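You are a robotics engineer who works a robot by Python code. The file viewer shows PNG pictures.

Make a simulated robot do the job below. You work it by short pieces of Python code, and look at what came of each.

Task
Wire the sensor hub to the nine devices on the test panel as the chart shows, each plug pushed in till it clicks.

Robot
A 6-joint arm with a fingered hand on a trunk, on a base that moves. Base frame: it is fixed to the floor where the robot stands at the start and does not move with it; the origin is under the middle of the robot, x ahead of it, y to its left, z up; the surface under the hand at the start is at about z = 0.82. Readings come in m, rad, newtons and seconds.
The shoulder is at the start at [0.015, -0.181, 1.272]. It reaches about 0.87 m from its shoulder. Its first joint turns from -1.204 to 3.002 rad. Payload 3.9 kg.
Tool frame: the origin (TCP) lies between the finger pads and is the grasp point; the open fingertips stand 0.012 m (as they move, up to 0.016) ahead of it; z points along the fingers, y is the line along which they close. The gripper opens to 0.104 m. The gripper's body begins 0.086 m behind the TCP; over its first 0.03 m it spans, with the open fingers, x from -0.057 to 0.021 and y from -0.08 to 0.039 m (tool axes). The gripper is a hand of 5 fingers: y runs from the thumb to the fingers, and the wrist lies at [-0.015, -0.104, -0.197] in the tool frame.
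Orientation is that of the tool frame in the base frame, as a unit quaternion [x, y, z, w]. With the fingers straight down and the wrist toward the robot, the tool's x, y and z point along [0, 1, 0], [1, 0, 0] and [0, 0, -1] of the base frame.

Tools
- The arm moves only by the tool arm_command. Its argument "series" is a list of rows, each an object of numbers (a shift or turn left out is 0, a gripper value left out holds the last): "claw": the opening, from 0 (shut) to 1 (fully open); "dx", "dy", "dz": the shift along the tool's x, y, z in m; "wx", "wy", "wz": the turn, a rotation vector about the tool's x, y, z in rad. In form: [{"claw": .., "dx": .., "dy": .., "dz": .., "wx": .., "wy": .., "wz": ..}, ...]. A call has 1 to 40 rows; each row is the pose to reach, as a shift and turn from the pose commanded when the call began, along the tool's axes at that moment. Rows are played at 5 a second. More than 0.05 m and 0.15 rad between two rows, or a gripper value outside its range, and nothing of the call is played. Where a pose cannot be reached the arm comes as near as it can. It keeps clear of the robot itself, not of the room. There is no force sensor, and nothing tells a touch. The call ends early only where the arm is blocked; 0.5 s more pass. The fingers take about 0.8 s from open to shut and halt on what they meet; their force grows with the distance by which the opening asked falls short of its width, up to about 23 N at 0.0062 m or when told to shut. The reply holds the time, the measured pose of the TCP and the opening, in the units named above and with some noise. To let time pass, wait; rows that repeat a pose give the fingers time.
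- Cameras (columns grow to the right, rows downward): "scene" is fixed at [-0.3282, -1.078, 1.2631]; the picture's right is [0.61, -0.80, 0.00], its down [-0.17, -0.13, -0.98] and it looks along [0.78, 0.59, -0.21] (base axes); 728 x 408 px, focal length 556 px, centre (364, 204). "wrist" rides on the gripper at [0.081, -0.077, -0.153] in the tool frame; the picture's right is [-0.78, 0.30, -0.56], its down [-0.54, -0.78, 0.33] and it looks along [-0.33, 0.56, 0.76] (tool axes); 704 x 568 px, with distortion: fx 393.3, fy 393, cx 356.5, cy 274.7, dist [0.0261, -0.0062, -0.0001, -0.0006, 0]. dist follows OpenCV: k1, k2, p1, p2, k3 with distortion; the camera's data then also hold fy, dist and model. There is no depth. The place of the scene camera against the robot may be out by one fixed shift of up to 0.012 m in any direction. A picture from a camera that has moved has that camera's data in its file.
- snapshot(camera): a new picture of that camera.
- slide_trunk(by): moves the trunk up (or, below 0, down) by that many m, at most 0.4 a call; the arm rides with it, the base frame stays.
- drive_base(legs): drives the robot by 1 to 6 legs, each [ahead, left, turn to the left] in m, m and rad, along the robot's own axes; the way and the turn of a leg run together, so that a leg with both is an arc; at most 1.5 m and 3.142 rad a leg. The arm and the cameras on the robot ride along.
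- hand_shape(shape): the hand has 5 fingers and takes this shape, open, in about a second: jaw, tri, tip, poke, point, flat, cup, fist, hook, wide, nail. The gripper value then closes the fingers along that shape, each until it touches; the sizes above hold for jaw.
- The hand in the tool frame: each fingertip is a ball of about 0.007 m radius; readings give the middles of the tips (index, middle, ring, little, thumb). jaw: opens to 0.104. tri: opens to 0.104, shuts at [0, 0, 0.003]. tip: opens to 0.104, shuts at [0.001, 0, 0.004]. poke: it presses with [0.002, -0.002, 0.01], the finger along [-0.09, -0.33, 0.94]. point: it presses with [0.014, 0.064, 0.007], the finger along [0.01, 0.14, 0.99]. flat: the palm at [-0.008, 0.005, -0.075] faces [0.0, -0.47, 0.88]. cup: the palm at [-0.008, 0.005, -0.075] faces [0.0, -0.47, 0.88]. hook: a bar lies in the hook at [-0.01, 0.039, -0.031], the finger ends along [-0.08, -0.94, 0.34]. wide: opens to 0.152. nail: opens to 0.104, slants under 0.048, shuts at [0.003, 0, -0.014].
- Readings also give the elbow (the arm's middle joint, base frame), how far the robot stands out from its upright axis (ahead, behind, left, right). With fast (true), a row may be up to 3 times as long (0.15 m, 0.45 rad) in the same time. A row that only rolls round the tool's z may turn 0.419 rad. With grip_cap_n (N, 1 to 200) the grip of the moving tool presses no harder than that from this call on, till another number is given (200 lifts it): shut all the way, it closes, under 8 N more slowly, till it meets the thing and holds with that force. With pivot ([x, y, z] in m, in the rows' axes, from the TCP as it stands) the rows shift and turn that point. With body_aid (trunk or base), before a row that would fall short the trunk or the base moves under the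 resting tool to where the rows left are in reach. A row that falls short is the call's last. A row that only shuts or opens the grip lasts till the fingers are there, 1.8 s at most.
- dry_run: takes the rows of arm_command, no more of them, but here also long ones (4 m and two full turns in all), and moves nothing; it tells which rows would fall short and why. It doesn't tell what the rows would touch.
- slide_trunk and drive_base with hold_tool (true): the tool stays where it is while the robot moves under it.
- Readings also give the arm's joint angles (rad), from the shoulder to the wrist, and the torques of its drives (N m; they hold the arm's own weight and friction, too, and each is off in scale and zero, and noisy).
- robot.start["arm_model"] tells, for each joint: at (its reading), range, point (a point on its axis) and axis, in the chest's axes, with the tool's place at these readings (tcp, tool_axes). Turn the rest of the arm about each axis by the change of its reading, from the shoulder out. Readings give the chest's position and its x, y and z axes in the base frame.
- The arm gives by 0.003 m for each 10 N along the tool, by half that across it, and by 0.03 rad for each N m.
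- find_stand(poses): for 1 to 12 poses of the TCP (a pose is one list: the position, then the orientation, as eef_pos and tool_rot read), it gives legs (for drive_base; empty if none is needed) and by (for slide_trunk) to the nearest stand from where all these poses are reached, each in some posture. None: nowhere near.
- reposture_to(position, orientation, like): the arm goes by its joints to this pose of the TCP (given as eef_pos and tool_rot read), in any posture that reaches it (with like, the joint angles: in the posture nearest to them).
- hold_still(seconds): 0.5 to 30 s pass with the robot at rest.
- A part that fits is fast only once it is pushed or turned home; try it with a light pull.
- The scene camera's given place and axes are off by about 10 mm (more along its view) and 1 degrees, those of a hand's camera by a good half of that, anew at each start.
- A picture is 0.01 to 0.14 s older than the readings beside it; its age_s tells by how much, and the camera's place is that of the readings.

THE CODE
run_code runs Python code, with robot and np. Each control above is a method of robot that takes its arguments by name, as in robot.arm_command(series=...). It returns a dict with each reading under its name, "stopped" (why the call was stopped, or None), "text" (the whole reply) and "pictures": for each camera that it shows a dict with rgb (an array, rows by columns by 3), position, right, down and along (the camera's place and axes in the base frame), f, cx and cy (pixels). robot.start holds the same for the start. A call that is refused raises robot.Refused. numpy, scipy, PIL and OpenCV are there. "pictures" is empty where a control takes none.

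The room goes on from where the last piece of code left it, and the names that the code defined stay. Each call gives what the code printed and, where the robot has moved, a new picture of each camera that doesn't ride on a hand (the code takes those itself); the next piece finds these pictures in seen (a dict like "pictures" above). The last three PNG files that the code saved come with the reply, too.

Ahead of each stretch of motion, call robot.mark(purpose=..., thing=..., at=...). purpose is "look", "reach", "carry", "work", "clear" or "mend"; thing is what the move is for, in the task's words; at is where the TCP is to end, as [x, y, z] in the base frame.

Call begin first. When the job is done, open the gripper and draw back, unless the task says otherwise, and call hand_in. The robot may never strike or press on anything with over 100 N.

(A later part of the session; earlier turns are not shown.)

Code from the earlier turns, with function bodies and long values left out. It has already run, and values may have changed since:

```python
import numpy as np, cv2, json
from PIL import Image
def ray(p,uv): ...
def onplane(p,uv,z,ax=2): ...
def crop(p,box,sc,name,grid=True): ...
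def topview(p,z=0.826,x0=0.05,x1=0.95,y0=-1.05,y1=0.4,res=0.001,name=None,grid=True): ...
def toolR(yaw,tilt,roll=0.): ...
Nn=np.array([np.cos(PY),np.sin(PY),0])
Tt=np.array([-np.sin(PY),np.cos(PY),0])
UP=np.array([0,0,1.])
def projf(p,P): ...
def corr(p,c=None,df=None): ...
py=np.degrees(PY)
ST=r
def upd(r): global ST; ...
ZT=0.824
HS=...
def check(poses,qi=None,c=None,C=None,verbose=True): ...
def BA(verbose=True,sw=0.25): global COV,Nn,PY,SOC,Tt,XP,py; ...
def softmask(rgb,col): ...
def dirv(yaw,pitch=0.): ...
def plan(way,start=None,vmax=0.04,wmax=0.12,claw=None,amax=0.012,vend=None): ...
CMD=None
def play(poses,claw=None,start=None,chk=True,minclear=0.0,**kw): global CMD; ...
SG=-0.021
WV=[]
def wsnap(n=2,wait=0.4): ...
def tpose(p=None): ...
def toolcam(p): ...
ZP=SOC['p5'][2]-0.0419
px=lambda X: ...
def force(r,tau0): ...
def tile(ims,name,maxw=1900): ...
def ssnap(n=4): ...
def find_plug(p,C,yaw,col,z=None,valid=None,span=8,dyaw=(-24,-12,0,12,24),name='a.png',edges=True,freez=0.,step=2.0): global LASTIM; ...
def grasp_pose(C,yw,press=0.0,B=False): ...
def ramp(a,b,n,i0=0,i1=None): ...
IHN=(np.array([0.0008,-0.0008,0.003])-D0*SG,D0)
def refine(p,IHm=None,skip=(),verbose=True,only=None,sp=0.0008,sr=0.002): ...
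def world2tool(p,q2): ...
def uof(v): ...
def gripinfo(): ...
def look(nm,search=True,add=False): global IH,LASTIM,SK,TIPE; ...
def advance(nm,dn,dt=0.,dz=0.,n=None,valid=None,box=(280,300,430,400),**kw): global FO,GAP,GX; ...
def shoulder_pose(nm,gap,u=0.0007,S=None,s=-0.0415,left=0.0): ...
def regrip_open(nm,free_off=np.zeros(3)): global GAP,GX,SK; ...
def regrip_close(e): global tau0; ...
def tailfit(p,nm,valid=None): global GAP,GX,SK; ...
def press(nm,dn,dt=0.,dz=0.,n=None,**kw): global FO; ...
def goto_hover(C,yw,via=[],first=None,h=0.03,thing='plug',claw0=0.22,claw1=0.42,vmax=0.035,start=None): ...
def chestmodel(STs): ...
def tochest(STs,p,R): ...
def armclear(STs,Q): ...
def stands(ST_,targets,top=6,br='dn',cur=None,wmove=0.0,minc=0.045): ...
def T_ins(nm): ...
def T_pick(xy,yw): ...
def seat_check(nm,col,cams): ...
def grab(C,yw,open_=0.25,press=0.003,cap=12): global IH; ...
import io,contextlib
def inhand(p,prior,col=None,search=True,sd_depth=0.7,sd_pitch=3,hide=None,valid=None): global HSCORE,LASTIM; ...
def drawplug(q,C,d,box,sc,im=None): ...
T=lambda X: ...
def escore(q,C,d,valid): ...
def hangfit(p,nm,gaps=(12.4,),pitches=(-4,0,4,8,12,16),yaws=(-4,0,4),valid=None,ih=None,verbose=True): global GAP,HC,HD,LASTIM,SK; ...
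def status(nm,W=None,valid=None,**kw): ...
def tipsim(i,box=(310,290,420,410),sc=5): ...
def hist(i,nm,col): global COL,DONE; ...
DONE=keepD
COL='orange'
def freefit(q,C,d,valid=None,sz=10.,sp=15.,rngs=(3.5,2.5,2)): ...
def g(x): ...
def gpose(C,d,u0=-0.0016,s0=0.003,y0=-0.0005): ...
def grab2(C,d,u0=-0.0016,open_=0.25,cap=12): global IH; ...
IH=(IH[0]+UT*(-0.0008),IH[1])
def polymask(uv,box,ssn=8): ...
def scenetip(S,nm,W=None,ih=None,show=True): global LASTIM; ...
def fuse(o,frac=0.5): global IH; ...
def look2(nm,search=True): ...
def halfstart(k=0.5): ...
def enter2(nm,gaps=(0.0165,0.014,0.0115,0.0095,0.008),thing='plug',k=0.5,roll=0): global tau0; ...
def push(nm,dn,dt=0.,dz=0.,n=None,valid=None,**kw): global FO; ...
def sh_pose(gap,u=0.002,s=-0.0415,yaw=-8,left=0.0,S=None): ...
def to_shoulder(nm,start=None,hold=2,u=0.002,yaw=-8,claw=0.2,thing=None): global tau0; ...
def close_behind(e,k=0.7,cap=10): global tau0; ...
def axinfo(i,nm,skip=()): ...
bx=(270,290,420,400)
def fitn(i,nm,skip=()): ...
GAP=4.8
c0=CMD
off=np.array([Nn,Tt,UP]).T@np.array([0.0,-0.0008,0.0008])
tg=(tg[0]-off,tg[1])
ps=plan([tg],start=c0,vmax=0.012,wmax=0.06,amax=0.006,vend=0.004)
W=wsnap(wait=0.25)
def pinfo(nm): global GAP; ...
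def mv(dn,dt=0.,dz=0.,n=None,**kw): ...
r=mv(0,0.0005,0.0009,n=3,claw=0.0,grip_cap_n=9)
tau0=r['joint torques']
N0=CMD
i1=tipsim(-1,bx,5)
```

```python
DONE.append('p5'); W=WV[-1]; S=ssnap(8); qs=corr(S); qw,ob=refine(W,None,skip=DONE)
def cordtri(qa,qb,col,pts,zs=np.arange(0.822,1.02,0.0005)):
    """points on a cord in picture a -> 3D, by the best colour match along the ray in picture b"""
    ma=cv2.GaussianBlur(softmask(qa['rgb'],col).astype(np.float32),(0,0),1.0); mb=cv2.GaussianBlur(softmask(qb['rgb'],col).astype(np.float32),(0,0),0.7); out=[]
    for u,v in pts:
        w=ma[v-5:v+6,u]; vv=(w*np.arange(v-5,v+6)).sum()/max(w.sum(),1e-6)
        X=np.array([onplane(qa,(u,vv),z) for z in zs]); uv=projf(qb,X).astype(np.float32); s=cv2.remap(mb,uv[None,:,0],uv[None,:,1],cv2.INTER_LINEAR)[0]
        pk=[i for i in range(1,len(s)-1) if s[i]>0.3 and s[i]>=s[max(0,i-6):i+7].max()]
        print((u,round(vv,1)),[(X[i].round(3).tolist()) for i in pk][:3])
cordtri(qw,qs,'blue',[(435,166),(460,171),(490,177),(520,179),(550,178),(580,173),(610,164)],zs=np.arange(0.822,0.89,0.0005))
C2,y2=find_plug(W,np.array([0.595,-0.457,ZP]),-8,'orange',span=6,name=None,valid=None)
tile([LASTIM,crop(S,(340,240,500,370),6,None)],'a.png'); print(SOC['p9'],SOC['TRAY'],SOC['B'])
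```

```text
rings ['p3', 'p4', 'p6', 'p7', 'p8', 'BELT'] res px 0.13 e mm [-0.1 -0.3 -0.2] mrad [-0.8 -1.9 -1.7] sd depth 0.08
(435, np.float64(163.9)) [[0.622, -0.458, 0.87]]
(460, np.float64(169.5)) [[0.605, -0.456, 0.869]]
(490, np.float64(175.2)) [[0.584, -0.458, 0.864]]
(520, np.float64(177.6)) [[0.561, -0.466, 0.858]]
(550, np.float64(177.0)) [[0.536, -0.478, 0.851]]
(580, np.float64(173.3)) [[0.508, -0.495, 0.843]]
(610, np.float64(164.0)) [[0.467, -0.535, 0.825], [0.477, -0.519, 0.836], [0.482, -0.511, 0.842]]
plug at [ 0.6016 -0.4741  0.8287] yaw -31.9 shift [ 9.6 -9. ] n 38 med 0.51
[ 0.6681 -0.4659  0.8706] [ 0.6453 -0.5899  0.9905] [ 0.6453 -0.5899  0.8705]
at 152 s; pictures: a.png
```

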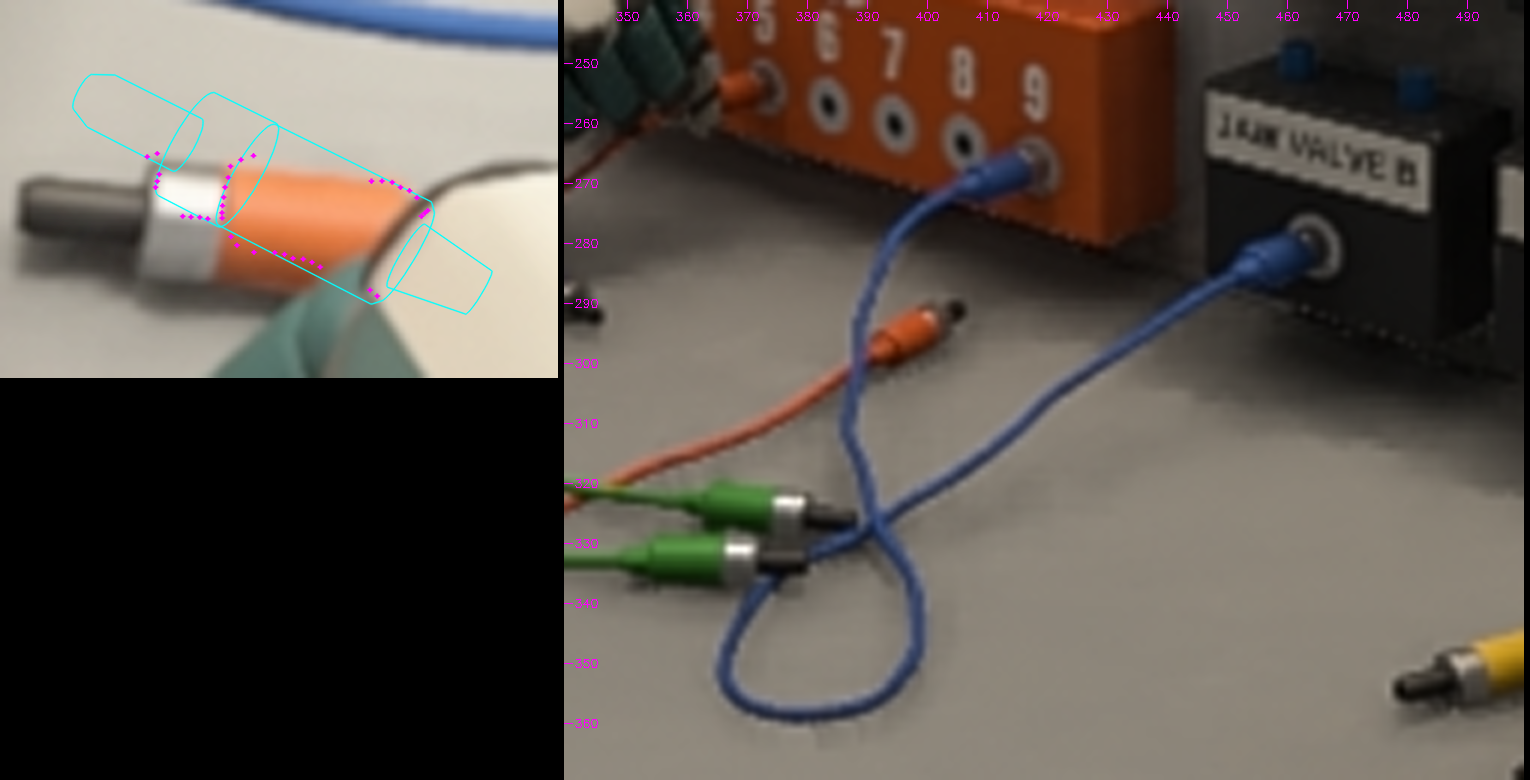

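```python
C0=onplane(qw,(445.5,209),ZP); print(C0)
vm=np.ones((568,704),np.uint8); cv2.fillPoly(vm,[np.array([(462,230),(480,212),(492,200),(560,200),(560,260)])],0)
C2,y2=find_plug(W,C0,-8,'orange',span=3,dyaw=(-6,0,6),name=None,valid=vm>0); i1=LASTIM
C3,y3=find_plug(S,C2,y2,'orange',span=4,dyaw=(-6,0,6),name=None,edges=False); tile([i1,LASTIM],'a.png')
cordtri(qw,qs,'orange',[(610,236),(640,244),(670,249),(695,251)],zs=np.arange(0.820,0.85,0.0005))
for tl in (35,):
    print(check(plan([(C2+UP*0.05,toolR(y2,tl)),grasp_pose(C2,y2)],start=CMD)))
    print(check(plan([(C2+UP*0.05,toolR(y2,tl)),(SOC['TRAY']-Nn*0.07,toolR(py,tl)),(SOC['TRAY']-Nn*0.025,toolR(py,tl))],start=CMD),verbose=False))
```

```text
[ 0.6073 -0.4589  0.8287]
plug at [ 0.6074 -0.4601  0.8287] yaw -0.4 shift [-0. -4.] n 84 med 0.12
plug at [ 0.6117 -0.4611  0.8287] yaw -2.1 shift [ 4.2 -0.3] 
(610, np.float64(235.5)) [[0.486, -0.453, 0.823]]
(640, np.float64(243.5)) [[0.466, -0.447, 0.823]]
(670, np.float64(248.6)) [[0.447, -0.444, 0.824]]
(695, np.float64(252.5)) [[0.43, -0.444, 0.822]]
{'err': 0.0, 'margin': 0.36, 'sv': 0.098, 'jump': 0.11, 'clear': (0.005, 'table', 3, 7), 'q': array([ 0.41,  0.27,  0.  ,  1.18, -0.45, -1.03,  1.89])}
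{'err': 0.0, 'margin': 0.36, 'sv': 0.098, 'jump': 0.11, 'clear': (0.005, 'table', 3, 7), 'q': array([ 0.41,  0.27,  0.  ,  1.18, -0.45, -1.03,  1.89])}
{'err': 0.0, 'margin': 0.36, 'sv': 0.088, 'jump': 0.15, 'clear': (0.038, 'TRAY', 2, 11), 'q': array([ 0.81,  0.46,  0.  ,  0.97, -0.32, -1.22,  1.75])}
at 152 s; pictures: a.png
```

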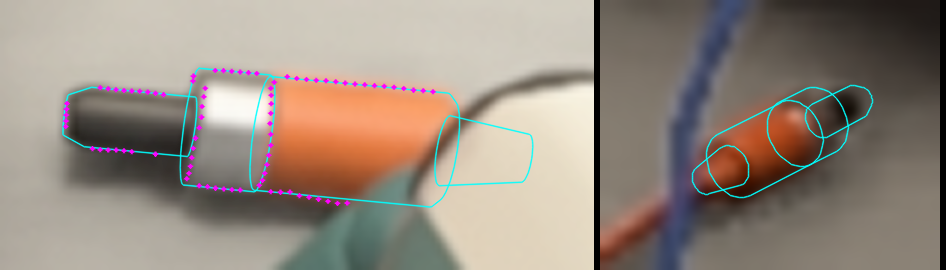

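```python
crop(S,(150,240,430,370),6,'a.png'); topview(qs,z=0.825,x0=0.22,x1=0.8,y0=-0.9,y1=0.3,res=0.0008,name='b.png')
```

```text
at 152 s; pictures: a.png, b.png
```

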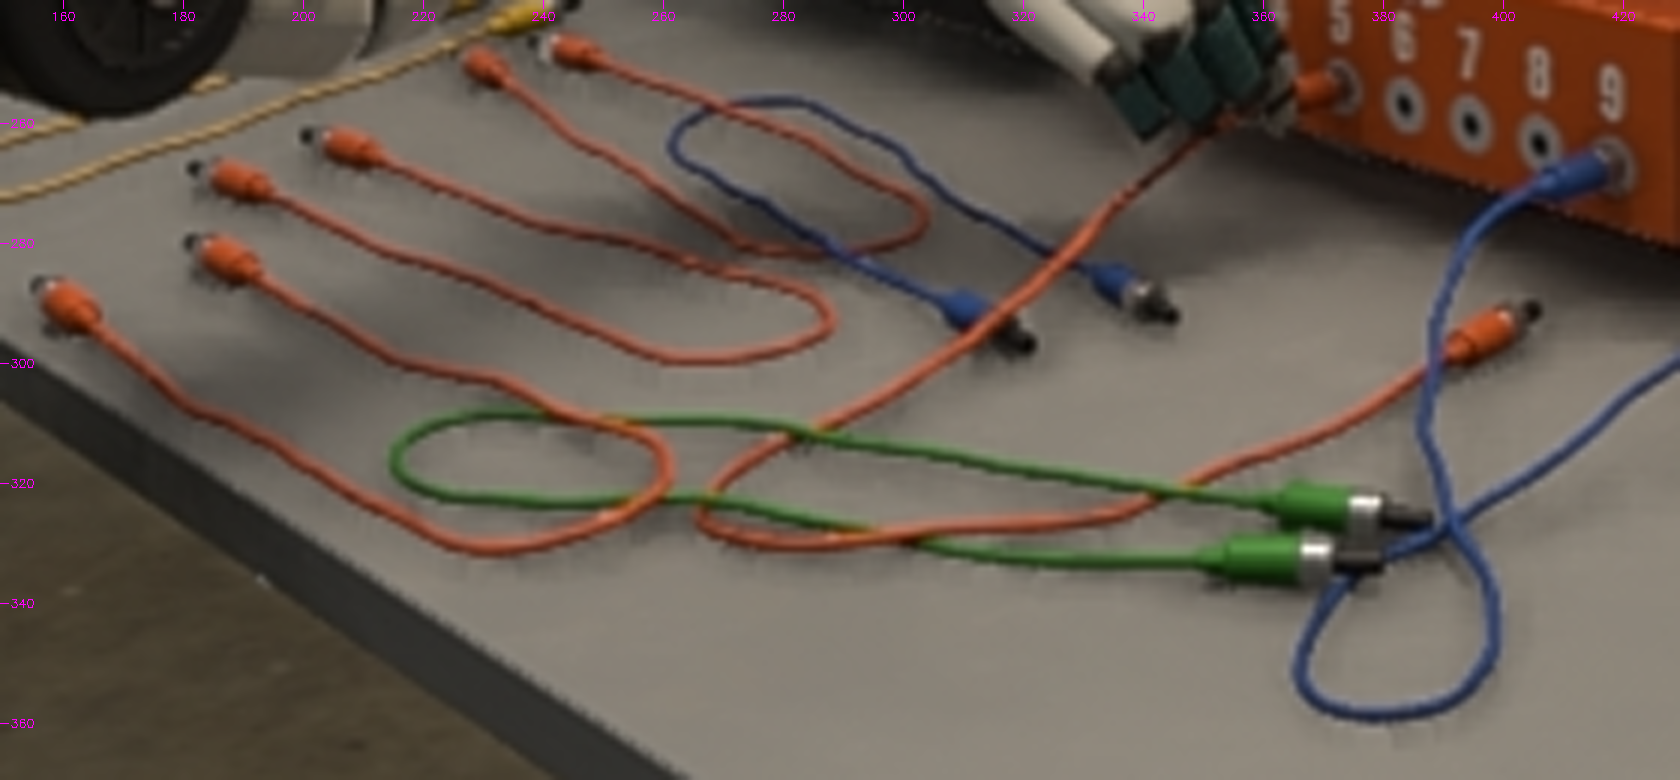

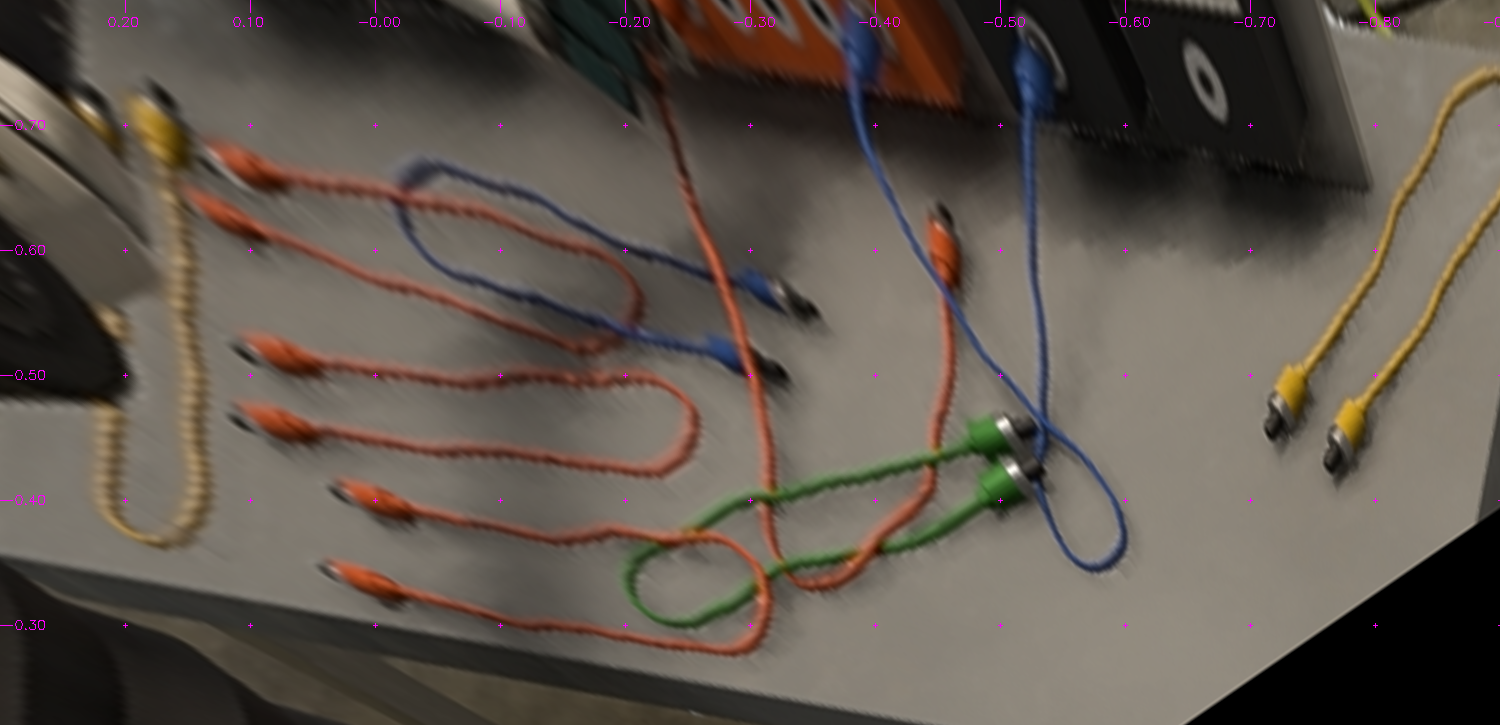

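```python
def letgo(claw=0.22,fwd=0.003):
    """rows that ease the pull and open the pinch"""
    c0=CMD; a=(c0[0]+Nn*fwd,c0[1]); return [a,a],[0.1,claw]
d2=dirv(np.radians(y2)); gp,gR=gpose(C2,d2); c0=CMD
robot.mark(purpose='reach',thing='other plug of the orange lead in port 5',at=gp.tolist())
p0,c0_=letgo(); Lf=np.cross(UP,d2)
way=[(p0[-1][0]-Nn*0.008+UP*0.035,c0[1]),(gp+Lf*0.062+UP*0.055,gR),(gp+Lf*0.052+UP*0.0195,gR),(gp+UP*0.0185,gR)]
ps=plan(way,start=p0[-1],vmax=0.028,vend=0.006)
r=play(p0+ps,start=c0,claw=c0_+[0.25]*len(ps),grip_cap_n=12); W=wsnap(); S=ssnap(4)
tile([crop(W,(220,220,520,460),3,None),crop(S,(340,240,500,360),6,None)],'a.png')
```

```text
t 155.0 pos [ 0.583  -0.4617  0.8505] err mm [-0.4 -1.3  1.7] mrad [ 2. -3. -1.] gap 0.0265
at 155 s; pictures: scene, a.png
```

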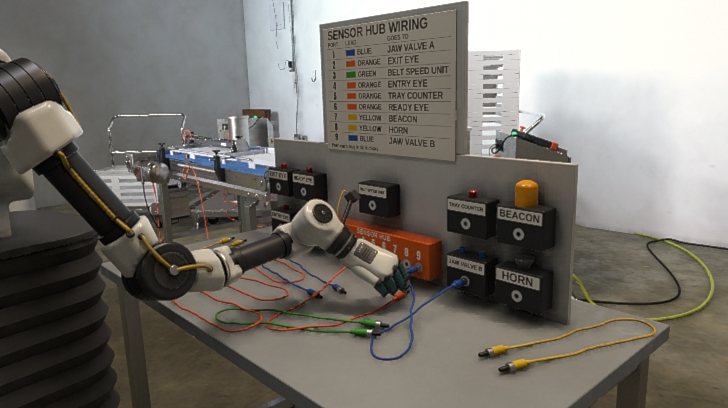

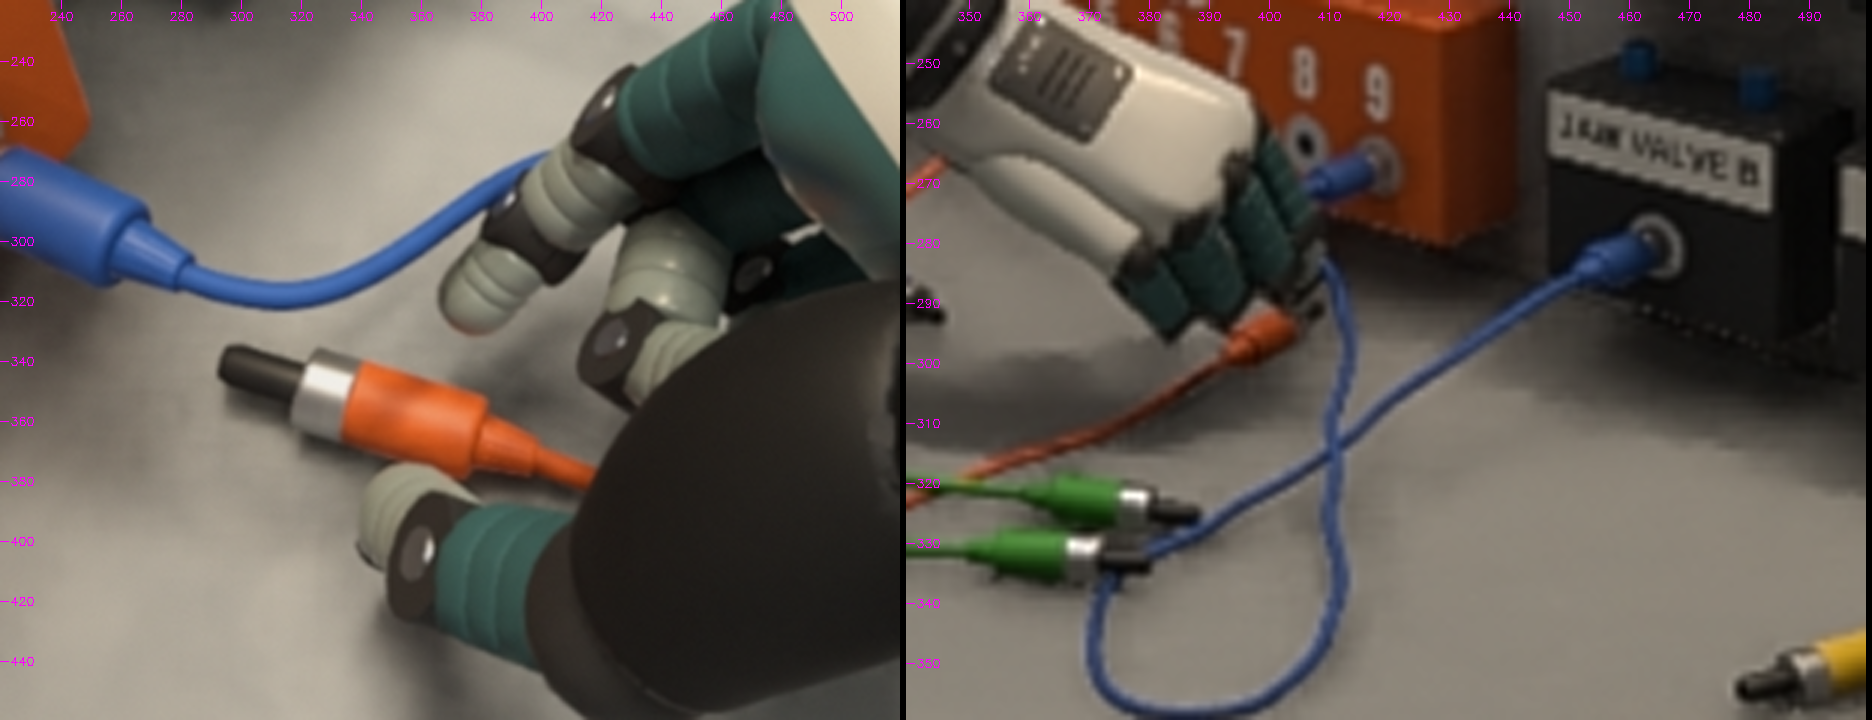

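```python
C2,y2=find_plug(W,C2,y2,COL,span=3,dyaw=(-6,0,6),name=None); i0=LASTIM; d2=dirv(np.radians(y2))
r=grab2(C2,d2,u0=-0.0010); tile([i0,LASTIM,tipsim(-1,sc=4)],'a.png')
```

```text
plug at [ 0.6117 -0.4658  0.8287] yaw -0.6 shift [ 4.2 -5.6] n 111 med 0.16
t 158.3 pos [ 0.5853 -0.4652  0.8322] err mm [-2.4  0.8  2.5] mrad [-3.  3. -2.] gap 0.0154
tcp z 0.8310, off command [1.2 0.6 1.3]
in hand: score 61 grip pt [ 1.3 -0.1  3.8] yaw 1.0 pitch -0.1
gap 0.0154 index [0.0008, 0.0125, 0.0017] thumb [0.001, -0.0119, 0.0019] u: index -0.9 thumb -1.0 plug -2.3
at 159 s; pictures: scene, a.png
```

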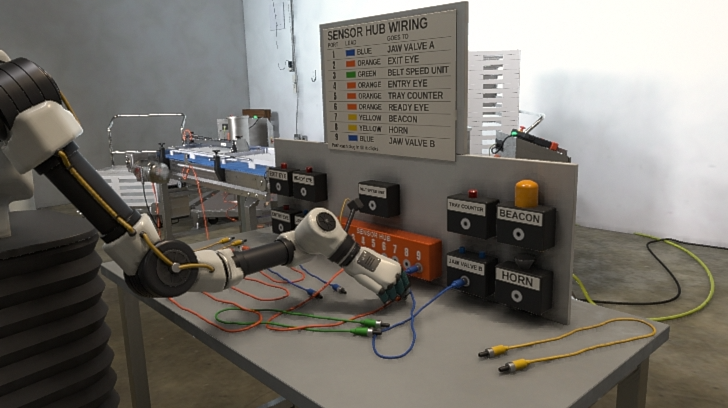

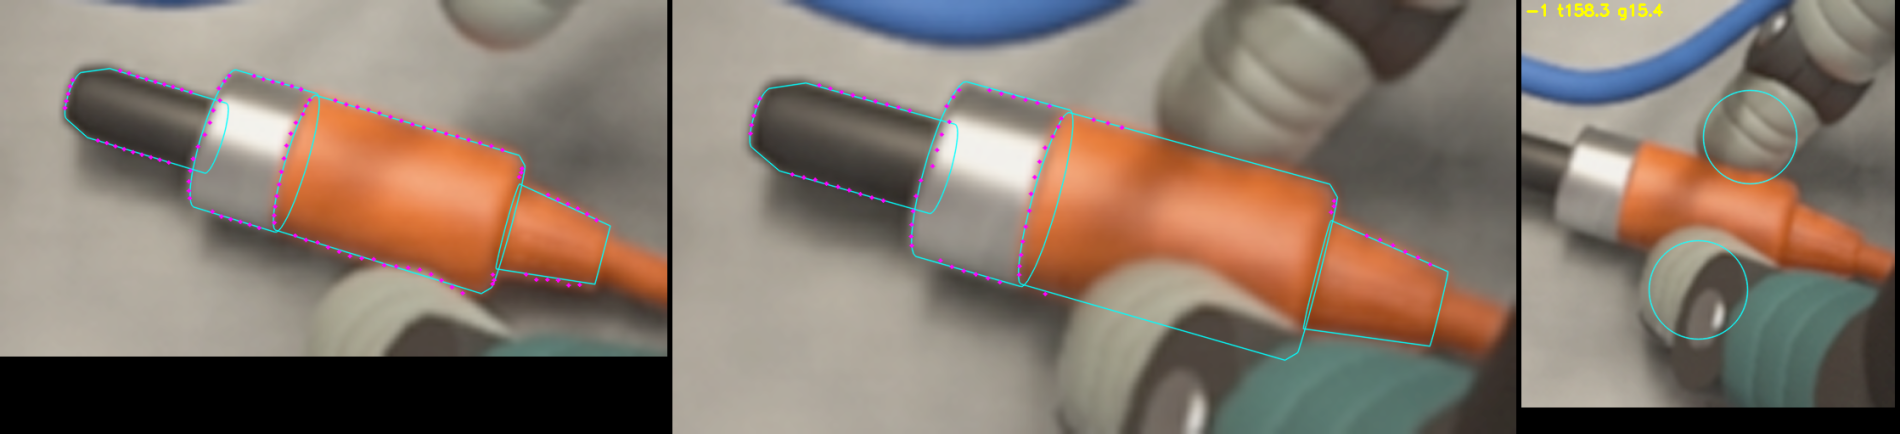

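```python
def hp(im):
    L=np.log(im.astype(np.float32).mean(-1)+15); return cv2.GaussianBlur(L,(0,0),0.7)-cv2.GaussianBlur(L,(0,0),2.2)
REF=hp(WV[60]['rgb'])
MI=np.zeros((568,704),np.uint8); cv2.fillPoly(MI,[np.array([(358,332),(361,321),(373,310),(392,320),(394,329),(385,336),(368,334)])],1)
MT=np.zeros((568,704),np.uint8); cv2.fillPoly(MT,[np.array([(341,378),(343,366),(353,357),(366,357),(378,366),(366,374),(360,388),(346,388)])],1)
def tshift(p,M):
    H=hp(p['rgb']); yy,xx=np.nonzero(M); a=REF[yy,xx]; a=(a-a.mean())/a.std()
    def sc(s):
        b=cv2.remap(H,(xx+s[0]).astype(np.float32)[None],(yy+s[1]).astype(np.float32)[None],cv2.INTER_CUBIC)[0]; return (a*(b-b.mean())).mean()/b.std()
    s=max([(i,j) for i in np.arange(-7,7.1,1) for j in np.arange(-7,7.1,1)],key=sc)
    for st in (0.4,0.15): s=max([(s[0]+i*st,s[1]+j*st) for i in range(-2,3) for j in range(-2,3)],key=sc)
    return np.array(s),sc(s)
def seat(p,ih):
    q=toolcam(p); G_=ih[0]+ih[1]*SG; u0,u1=projf(q,np.array([G_,G_+ih[1]*0.005])); t=(u1-u0)/np.linalg.norm(u1-u0); a=np.array([-t[1],t[0]]); a*=-np.sign(a[1])
    si,ci=tshift(p,MI); st_,ct=tshift(p,MT); ai=(np.array([373.,332.])+si-u0)@a/2.02; at=(np.array([359.,375.])+st_-u0)@a/2.15
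    return (ai+at)/0.82,ai-at,si,st_,min(ci,ct)
for i in (4,5,6,7,8,33,34,37,38,39,40,58,59,60,63,70,71,72,73,74,len(WV)-1):
    COL='orange' if i>50 else 'blue'; p=WV[i]; buf=io.StringIO()
    with contextlib.redirect_stdout(buf): ih=inhand(p,IHN,search=True,sd_depth=2,sd_pitch=1.5)
    h,w,si,st_,c=seat(p,ih); print(i,'t %.1f'%p['st']['time_s'],'tips above plug %.2f width %.2f'%(h,w),si.round(1),st_.round(1),'corr %.2f'%c,'u %.1f'%uof(ih[0]+ih[1]*SG))
COL='orange'
```

```text
4 t 14.6 tips above plug 0.61 width 19.26 [-1.2  3.4] [-1.2 -1.8] corr 0.78 u -2.0
5 t 16.8 tips above plug 0.72 width 20.04 [-0.2  2.6] [-0.4 -1. ] corr 0.74 u -2.3
6 t 17.9 tips above plug 0.52 width 19.54 [-0.4  2. ] [-0.8 -2.8] corr 0.86 u -1.8
7 t 19.4 tips above plug 0.87 width 19.56 [-0.8  2.2] [ 0.6 -2. ] corr 0.79 u -2.6
8 t 20.3 tips above plug 0.85 width 18.94 [-0.8  3. ] [ 2.6 -2. ] corr 0.78 u -3.0
33 t 69.7 tips above plug 1.17 width 21.91 [-0.4 -2.2] [-0.2 -1.8] corr 0.87 u -0.4
34 t 73.2 tips above plug 1.94 width 20.66 [0.2 1. ] [-0.2 -1.4] corr 0.95 u -2.6
37 t 79.9 tips above plug 0.59 width 19.66 [-1.   0.8] [-0.4 -3.4] corr 0.88 u -1.4
38 t 82.8 tips above plug 1.28 width 20.42 [0.4 0.4] [-1.2 -2.8] corr 0.74 u -2.7
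39 t 84.4 tips above plug 1.59 width 20.44 [0.4 0.4] [-0.6 -2.6] corr 0.72 u -2.5
40 t 86.7 tips above plug 2.77 width 18.85 [-1.6  0.2] [ 1.  -5.2] corr 0.85 u -4.8
58 t 114.5 tips above plug 0.61 width 21.72 [ 0.4 -1.2] [ 0.2 -1.2] corr 0.88 u -0.3
59 t 115.6 tips above plug 0.52 width 22.09 [-0.4 -0.8] [0.2 0.2] corr 0.88 u -2.0
60 t 117.7 tips above plug 0.93 width 21.66 [0. 0.] [0. 0.] corr 1.00 u -2.2
63 t 119.2 tips above plug 1.92 width 21.38 [0.8 0.8] [-0.2 -0.2] corr 0.98 u -4.1
70 t 129.8 tips above plug 0.84 width 20.84 [ 0.8 -2.2] [ 2.8 -3.4] corr 0.89 u -0.1
71 t 131.3 tips above plug 0.94 width 20.52 [ 1.2 -1.9] [ 2.4 -4. ] corr 0.96 u -1.4
72 t 131.8 tips above plug 0.94 width 20.50 [ 1.3 -1.8] [ 2.4 -4. ] corr 0.97 u -1.3
73 t 133.1 tips above plug 0.69 width 20.53 [ 1.8 -1.8] [ 3.4 -3.8] corr 0.97 u -1.5
74 t 133.9 tips above plug 0.75 width 20.56 [ 2.  -1.6] [ 4.8 -3.2] corr 0.94 u -1.8
86 t 158.3 tips above plug 1.72 width 20.18 [1. 0.] [ 2.2 -3. ] corr 0.78 u -2.3
at 159 s; pictures: none, as the robot has not moved
```

```python
def gripcheck(prior=None,search=False):
    global IH,SEAT
    W=WV[-1]; IH=inhand(W,IH if prior is None else prior,sd_depth=1,sd_pitch=1.5,search=search); h,w,si,st_,c=seat(W,IH); SEAT=h
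    print('tcp z %.4f seat %.2f (good<1) width %.1f corr %.2f reading %.1f'%(tpose()[0][2],h,w,c,ST['finger_gap']*1e3))
c0=CMD; a=(c0[0]-UP*0.0016,c0[1])
r=play([c0,a,a,a,a,a],start=c0,claw=[0.19,0.19,0.16,0.125,0.095,0.075],minclear=-0.006); W=wsnap(wait=0.2); gripcheck(); tile([LASTIM,tipsim(-1,sc=4)],'a.png')
```

```text
t 161.9 pos [ 0.586  -0.4659  0.8323] err mm [-1.7  0.1  4.2] mrad [-3.  3. -2.] gap 0.0155
in hand: score 63 grip pt [2.4 0.9 3.8] yaw 0.5 pitch 0.5
tcp z 0.8309 seat 1.24 (good<1) width 20.4 corr 0.79 reading 15.5
at 162 s; pictures: scene, a.png
```

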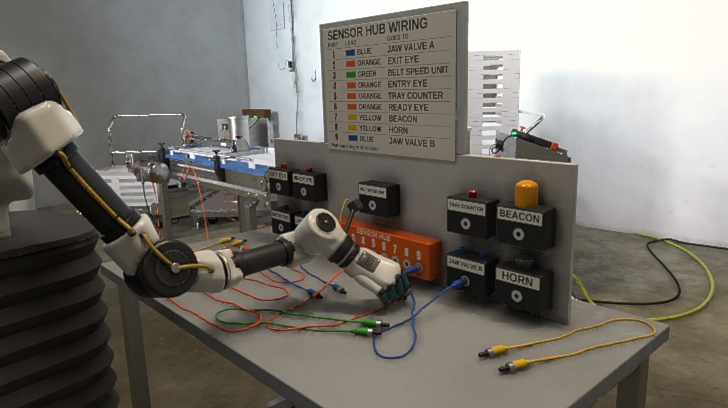

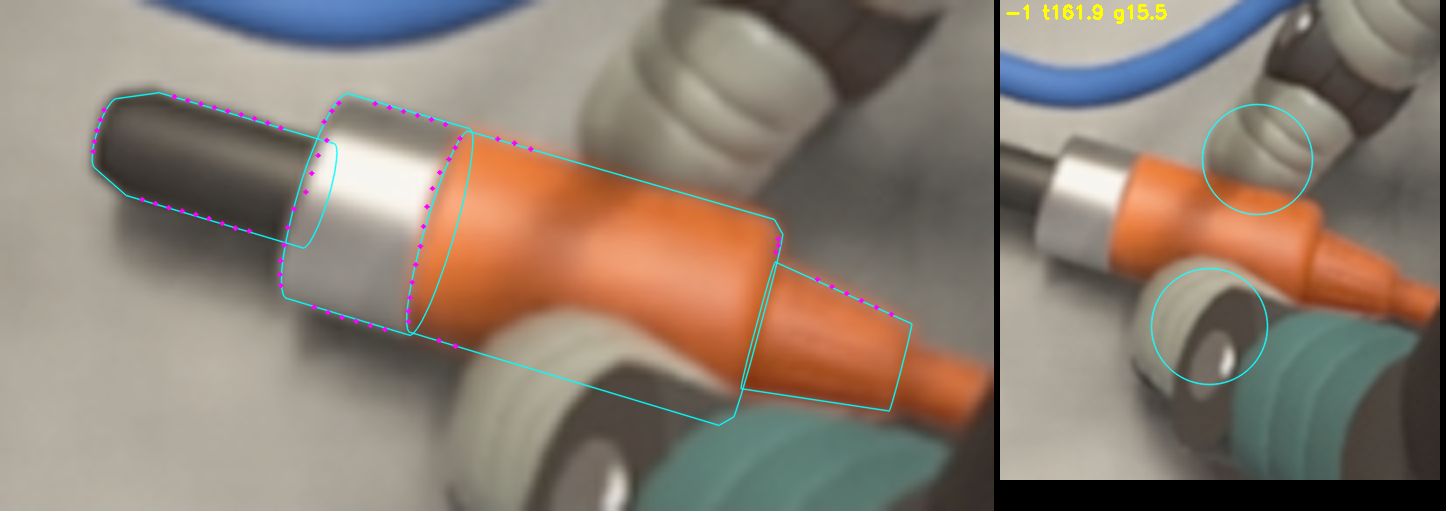

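```python
def gm(im):
    L=cv2.GaussianBlur(np.log(im.astype(np.float32)+15),(0,0),0.7); gx=cv2.Sobel(L,cv2.CV_32F,1,0); gy=cv2.Sobel(L,cv2.CV_32F,0,1); return np.sqrt(np.sqrt((gx**2+gy**2).sum(-1)))
MI0,MT0,hp0=MI.copy(),MT.copy(),hp
MI1=np.zeros((568,704),np.uint8); cv2.fillPoly(MI1,[np.array([(365,324),(374,313),(378,305),(400,318),(394,327),(385,333),(372,332)])],1)
MT1=np.zeros((568,704),np.uint8); cv2.fillPoly(MT1,[np.array([(348,380),(350,368),(358,362),(372,364),(374,374),(366,392),(352,392)])],1)
idx=(4,5,7,33,34,37,38,39,40,58,59,60,63,70,71,73,len(WV)-2,len(WV)-1); IHS={}
for i in idx:
    COL='orange' if i>50 else 'blue'; buf=io.StringIO()
    with contextlib.redirect_stdout(buf): IHS[i]=inhand(WV[i],IHN,search=True,sd_depth=2,sd_pitch=1.5)
COL='orange'; res={}
for nm_,f_,a_,b_ in [('hp sil',hp0,MI0,MT0),('hp inner',hp0,MI1,MT1),('grad sil',gm,MI0,MT0),('grad inner',gm,MI1,MT1)]:
    hp=f_; MI,MT=a_,b_; REF=hp(WV[60]['rgb']); res[nm_]=[seat(WV[i],IHS[i]) for i in idx]
print(list(res))
for k,i in enumerate(idx): print(i,[(round(float(res[n][k][0]),2),round(float(res[n][k][4]),2)) for n in res])
print(np.array(ST['fingertips'])[[0,4]]*1e3)
```

```text
['hp sil', 'hp inner', 'grad sil', 'grad inner']
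4 [(0.61, 0.78), (1.13, 0.94), (0.31, 0.74), (0.98, 0.9)]
5 [(0.72, 0.74), (1.28, 0.93), (0.45, 0.71), (1.33, 0.88)]
7 [(0.87, 0.79), (1.27, 0.95), (0.73, 0.75), (1.14, 0.92)]
33 [(1.17, 0.87), (0.88, 0.92), (1.0, 0.83), (0.91, 0.93)]
34 [(1.94, 0.95), (2.22, 0.99), (1.95, 0.94), (2.24, 0.98)]
37 [(0.59, 0.88), (0.76, 0.95), (0.22, 0.85), (0.63, 0.96)]
38 [(1.28, 0.74), (2.08, 0.94), (1.11, 0.73), (2.08, 0.89)]
39 [(1.59, 0.72), (2.36, 0.93), (1.23, 0.7), (2.36, 0.89)]
40 [(2.77, 0.85), (3.17, 0.97), (2.71, 0.81), (3.07, 0.96)]
58 [(0.61, 0.88), (0.36, 0.93), (0.38, 0.85), (0.4, 0.95)]
59 [(0.52, 0.88), (0.42, 0.95), (0.29, 0.92), (0.29, 0.97)]
60 [(0.93, 1.0), (0.93, 1.0), (0.93, 1.0), (0.93, 1.0)]
63 [(1.92, 0.98), (2.05, 0.99), (1.81, 0.97), (2.05, 0.98)]
70 [(0.84, 0.89), (0.88, 0.96), (0.5, 0.76), (0.79, 0.95)]
71 [(0.94, 0.96), (1.02, 0.98), (0.9, 0.96), (1.07, 0.98)]
73 [(0.69, 0.97), (0.82, 0.98), (0.67, 0.95), (0.82, 0.97)]
86 [(1.72, 0.78), (1.8, 0.91), (1.41, 0.72), (1.74, 0.9)]
87 [(1.22, 0.79), (1.25, 0.91), (0.85, 0.78), (1.16, 0.92)]
[[  1.5  12.7   3.3]
 [  1.8 -10.5   1.5]]
at 162 s; pictures: none, as the robot has not moved
```

```python
def seat2(p,ih):
    global hp,MI,MT,REF
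    out=[]
    for f_ in (hp0,gm):
        hp=f_; MI,MT=MI1,MT1; REF=hp(WV[60]['rgb']); out.append(seat(p,ih))
    return np.mean([o[0] for o in out]),np.mean([o[1] for o in out]),min(o[4] for o in out)
def gripcheck(prior=None,search=False):
    global IH,SEAT
    W=WV[-1]; IH=inhand(W,IH if prior is None else prior,sd_depth=1,sd_pitch=1.5,search=search); h,w,c=seat2(W,IH); SEAT=h
    print('tcp z %.4f seat %.2f (good<=1.2) width %.1f corr %.2f reading %.1f'%(tpose()[0][2],h,w,c,ST['finger_gap']*1e3),(np.array(ST['fingertips'])[[0,4]]*1e3).round(1).tolist())
c0=CMD; a=(c0[0]+UP*0.0024,c0[1])
r=play([a,a],start=c0,minclear=-0.006,grip_cap_n=9); W=wsnap(wait=0.2); gripcheck()
```

```text
t 163.1 pos [ 0.5857 -0.4643  0.8329] err mm [-2.   1.7  2.4] mrad [-3.  6. -2.] gap 0.0147
in hand: score 62 grip pt [1.7 1.  4.3] yaw 1.2 pitch 0.4
tcp z 0.8313 seat 1.83 (good<=1.2) width 21.4 corr 0.91 reading 14.7 [[0.4, 14.4, 3.3], [0.7, -12.1, 3.3]]
at 163 s; pictures: scene
```

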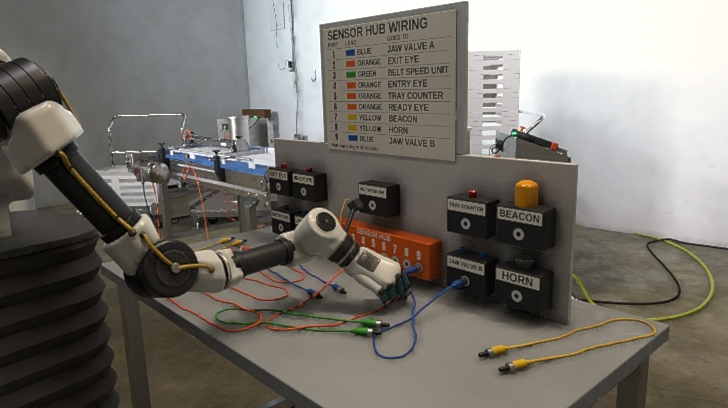

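```python
print(np.c_[HS*1e3,[uof(h[:3])-h[3]*1e3 for h in HS]].round(0))
S=ssnap(10); qs=corr(S); P,R=tpose(); b=(335,225,425,315); im=crop(S,b,11,None)
f=np.array(ST['fingertips'])
for h in HS:
    X=P+R@h[:3]; uv=projf(qs,X); rr=556*h[3]/((X-qs['position'])@qs['along']); cv2.circle(im,tuple(np.round((uv-b[:2]+.5)*11).astype(int)),int(rr*11),(0,255,255),1,cv2.LINE_AA)
tile([im,crop(S,b,11,None)],'a.png')
```

```text
[[  81.  -77. -153.   28.  144.]
 [   0.  -45.  -60.   16.   33.]
 [   6.   35.  -60.   16.   37.]
 [ -44.   20.  -40.   10.   -2.]
 [ -28.   20.  -28.    9.   -2.]
 [ -45.   10.  -80.   16.   24.]
 [ -15.  -30. -110.   40.   42.]
 [ -15.  -70. -153.   45.   72.]
 [ -15. -104. -197.   55.   98.]]
at 163 s; pictures: a.png
```

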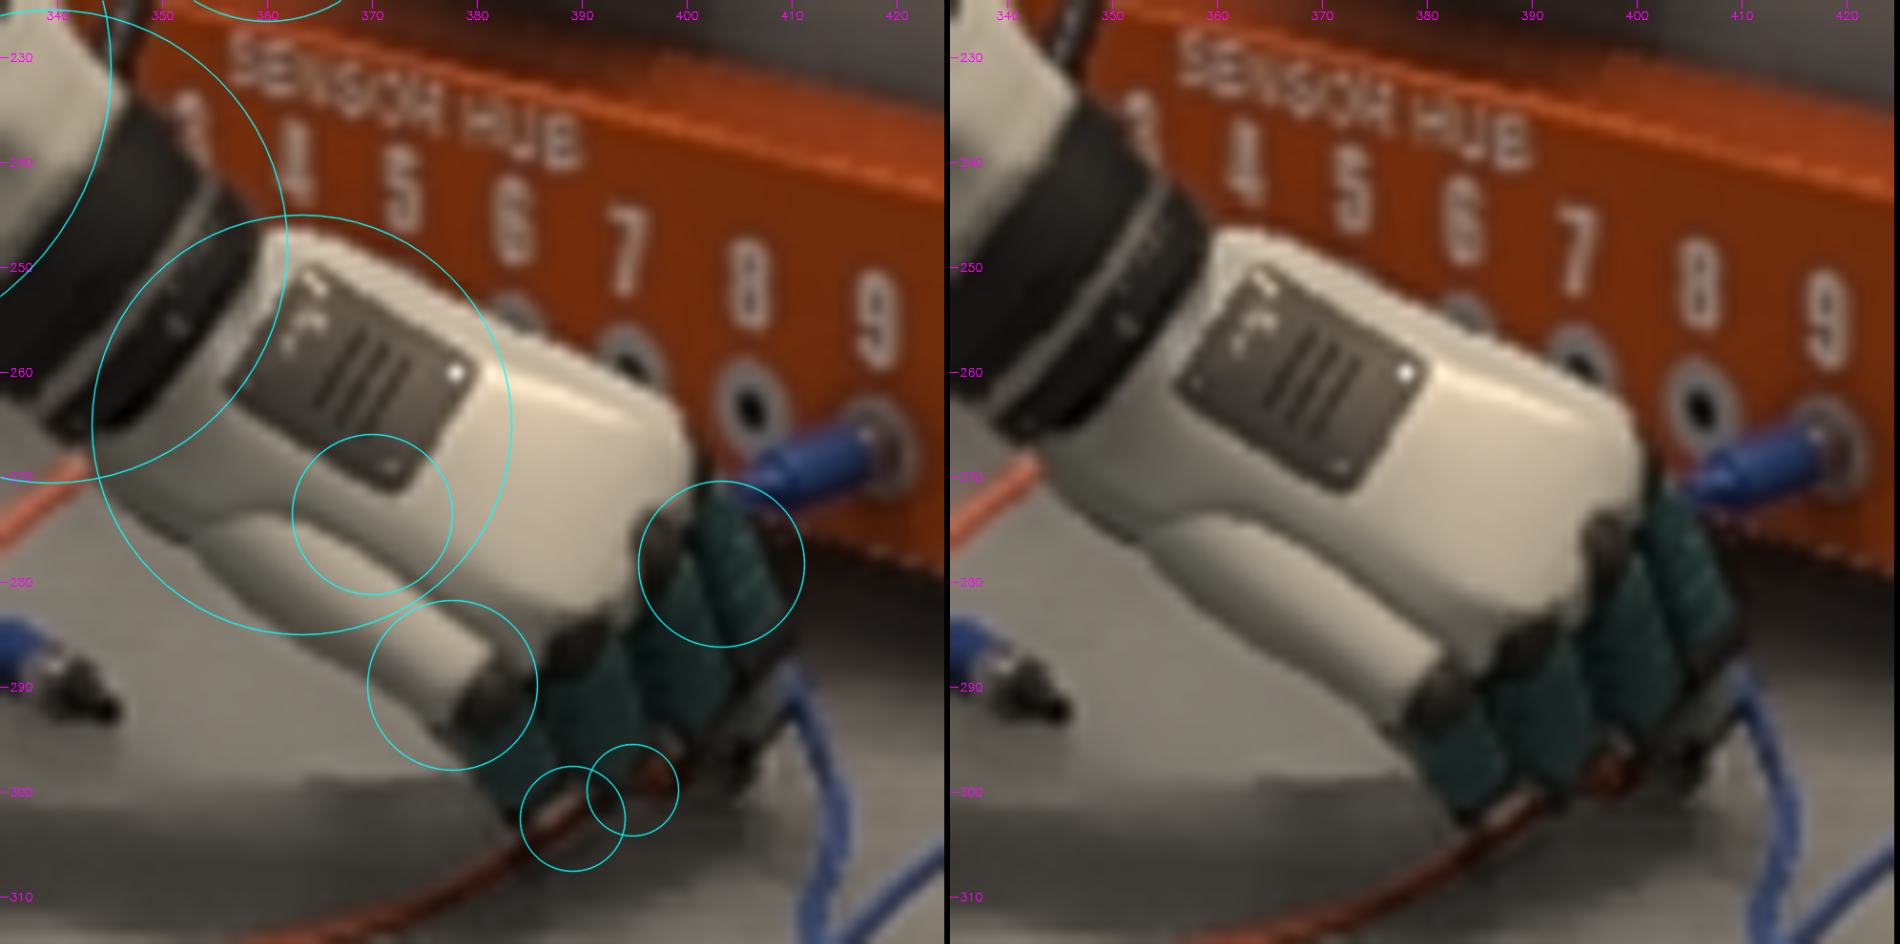

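```python
robot.mark(purpose='mend',thing='orange plug: grip it anew with the nails',at=CMD[0].tolist())
c0=CMD; a=(c0[0]+UP*0.014+Nn*0.004,toolR(y2,30))
ps=[c0]+plan([a],start=c0,vmax=0.008,wmax=0.05,amax=0.006,vend=0.005)
r=play(ps,start=c0,claw=0.25,minclear=-0.006,grip_cap_n=12)
r=upd(robot.hand_shape(shape='nail')); print(r['time_s'],r['finger_gap'],r['fingertips'])
r=play([a],start=a,claw=0.26,minclear=-0.006); print(r['fingertips']); W=wsnap(); S=ssnap(8)
tile([crop(W,(220,220,520,460),3,None),crop(S,(335,225,435,325),8,None)],'a.png')
```

```text
t 165.0 pos [ 0.5913 -0.4646  0.8475] err mm [-0.3  2.2  3. ] mrad [-6.  4. -0.] gap 0.0247
165.9 0.0927 [[-0.0002, 0.0563, 0.0021], [-0.0092, -0.0028, -0.0476], [-0.0244, -0.0062, -0.055], [-0.0355, -0.0089, -0.0624], [-0.0002, -0.0588, 0.0026]]
t 168.2 pos [ 0.5902 -0.466   0.8478] err mm [-1.4  0.8  3.3] mrad [-6.  4. -0.] gap 0.0268
[[0.0022, 0.0213, -0.0133], [-0.0092, -0.0028, -0.0476], [-0.0246, -0.0076, -0.0558], [-0.0355, -0.0089, -0.0624], [0.0017, -0.0209, -0.0151]]
at 169 s; pictures: scene, a.png
```

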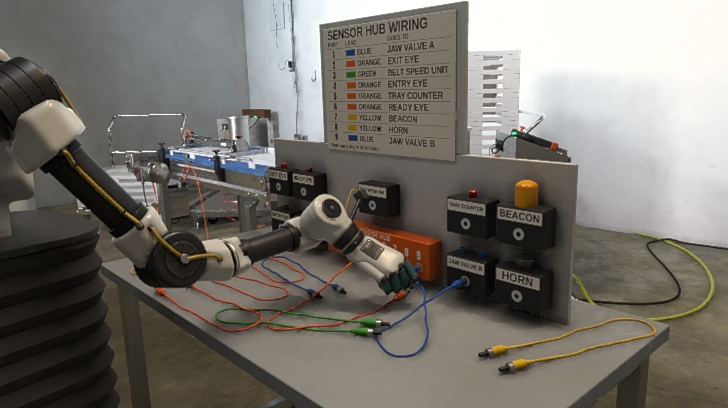

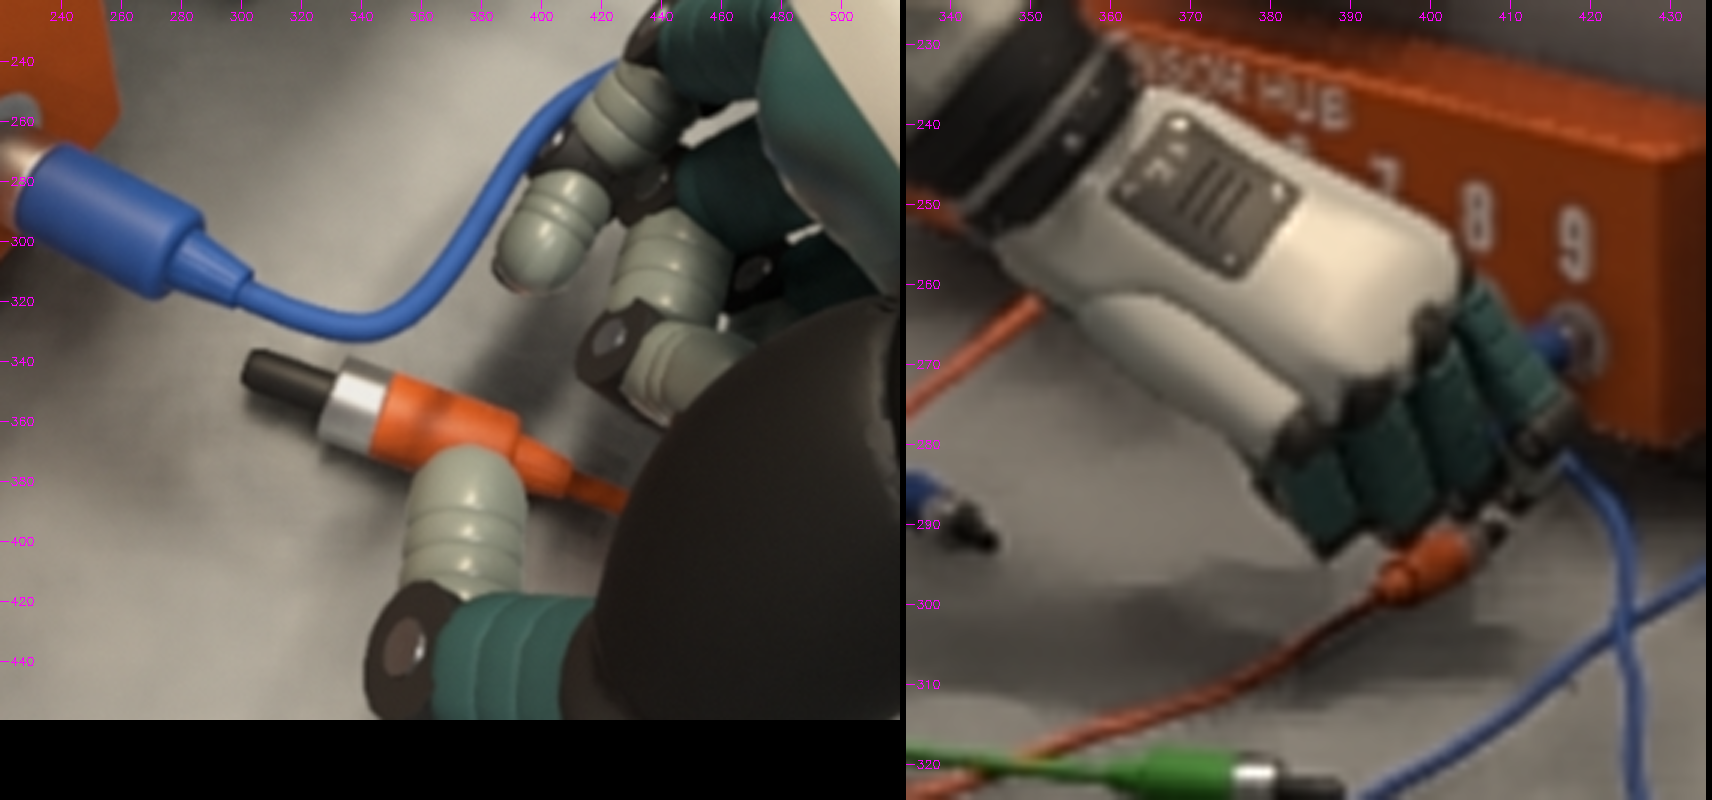

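```python
qs=corr(S); P,R=tpose()
for nm_,uv in (('little',(387,294.5)),('ring',(397,293.5)),('middle',(406,290))):
    v=ray(qs,np.array(uv))
    for yy in (0.0,0.012,0.025):
        k=(yy-(qs['position']-P)@R[:,1])/(v@R[:,1]); X=qs['position']+v*k; print(nm_,yy,(R.T@(X-P)*1e3).round(0),'above tcp %.1f'%((X-P)[2]*1e3))
vm=np.ones((568,704),np.uint8); cv2.fillPoly(vm,[np.array([(352,385),(360,368),(378,364),(394,375),(398,420),(350,420)])],0)
C2,y2=find_plug(W,C2,y2,COL,span=3,dyaw=(-6,0,6),name='a.png',valid=vm>0); d2=dirv(np.radians(y2)); print(ZT)
```

```text
little 0.0 [-37.   0. -22.] above tcp 0.5
little 0.012 [-48.  12. -37.] above tcp 8.5
little 0.025 [-59.  25. -53.] above tcp 17.1
ring 0.0 [-11.   0.   4.] above tcp -8.8
ring 0.012 [-22.  12. -11.] above tcp -0.7
ring 0.025 [-34.  25. -28.] above tcp 8.1
middle 0.0 [17.  0. 24.] above tcp -11.9
middle 0.012 [ 6. 12.  8.] above tcp -3.7
middle 0.025 [ -7.  25. -10.] above tcp 5.2
plug at [ 0.6131 -0.465   0.8287] yaw -1.0 shift [1.4 1. ] n 95 med 0.13
0.824
at 169 s; pictures: a.png
```

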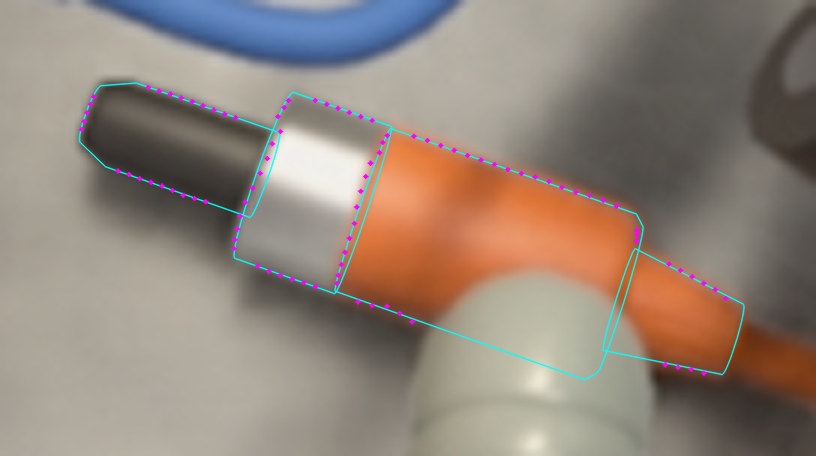

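```python
NM=np.array([0.002,0.0,-0.0142]); TN=22
def npose(C,d,zc=0.8290,s=SG,tilt=None):
    R=toolR(np.degrees(np.arctan2(d[1],d[0])),TN if tilt is None else tilt); G_=C+d*s; G_[2]=zc; return G_-R@NM,R
gp,gR=npose(C2,d2); st=tpose(); robot.mark(purpose='reach',thing='orange plug',at=gp.tolist())
ps=plan([(gp+UP*0.016,gR),(gp,gR)],start=st,vmax=0.012,wmax=0.06,amax=0.008,vend=0.004)
r=play(ps,start=st,claw=0.24,minclear=-0.012); W=wsnap(wait=0.2); i1=crop(W,(280,260,470,440),5,None); print('tcp off',((tpose()[0]-gp)*1e3).round(1),r['fingertips'][0],r['fingertips'][4])
r=upd(robot.arm_command(series=[{'claw':0.0}],grip_cap_n=5)); W=wsnap(wait=0.2); print(r['time_s'],r['finger_gap'],'tcp off',((tpose()[0]-gp)*1e3).round(1),r['fingertips'][0],r['fingertips'][4])
tile([i1,crop(W,(280,260,470,440),5,None)],'a.png'); crop(ssnap(6),(335,235,435,325),8,'b.png')
```

```text
t 170.6 pos [ 0.5945 -0.4648  0.8156] err mm [-1.  -0.1  0.5] mrad [ 4. -5.  6.] gap 0.0255
tcp off [ 1.5 -0.4  1.8] [0.0016, 0.0204, -0.0141] [0.0017, -0.0209, -0.0151]
172.5 0.0082 tcp off [ 1.4 -0.7  1.8] [0.0043, 0.0102, -0.0136] [0.0031, -0.0142, -0.016]
at 174 s; pictures: scene, a.png, b.png
```

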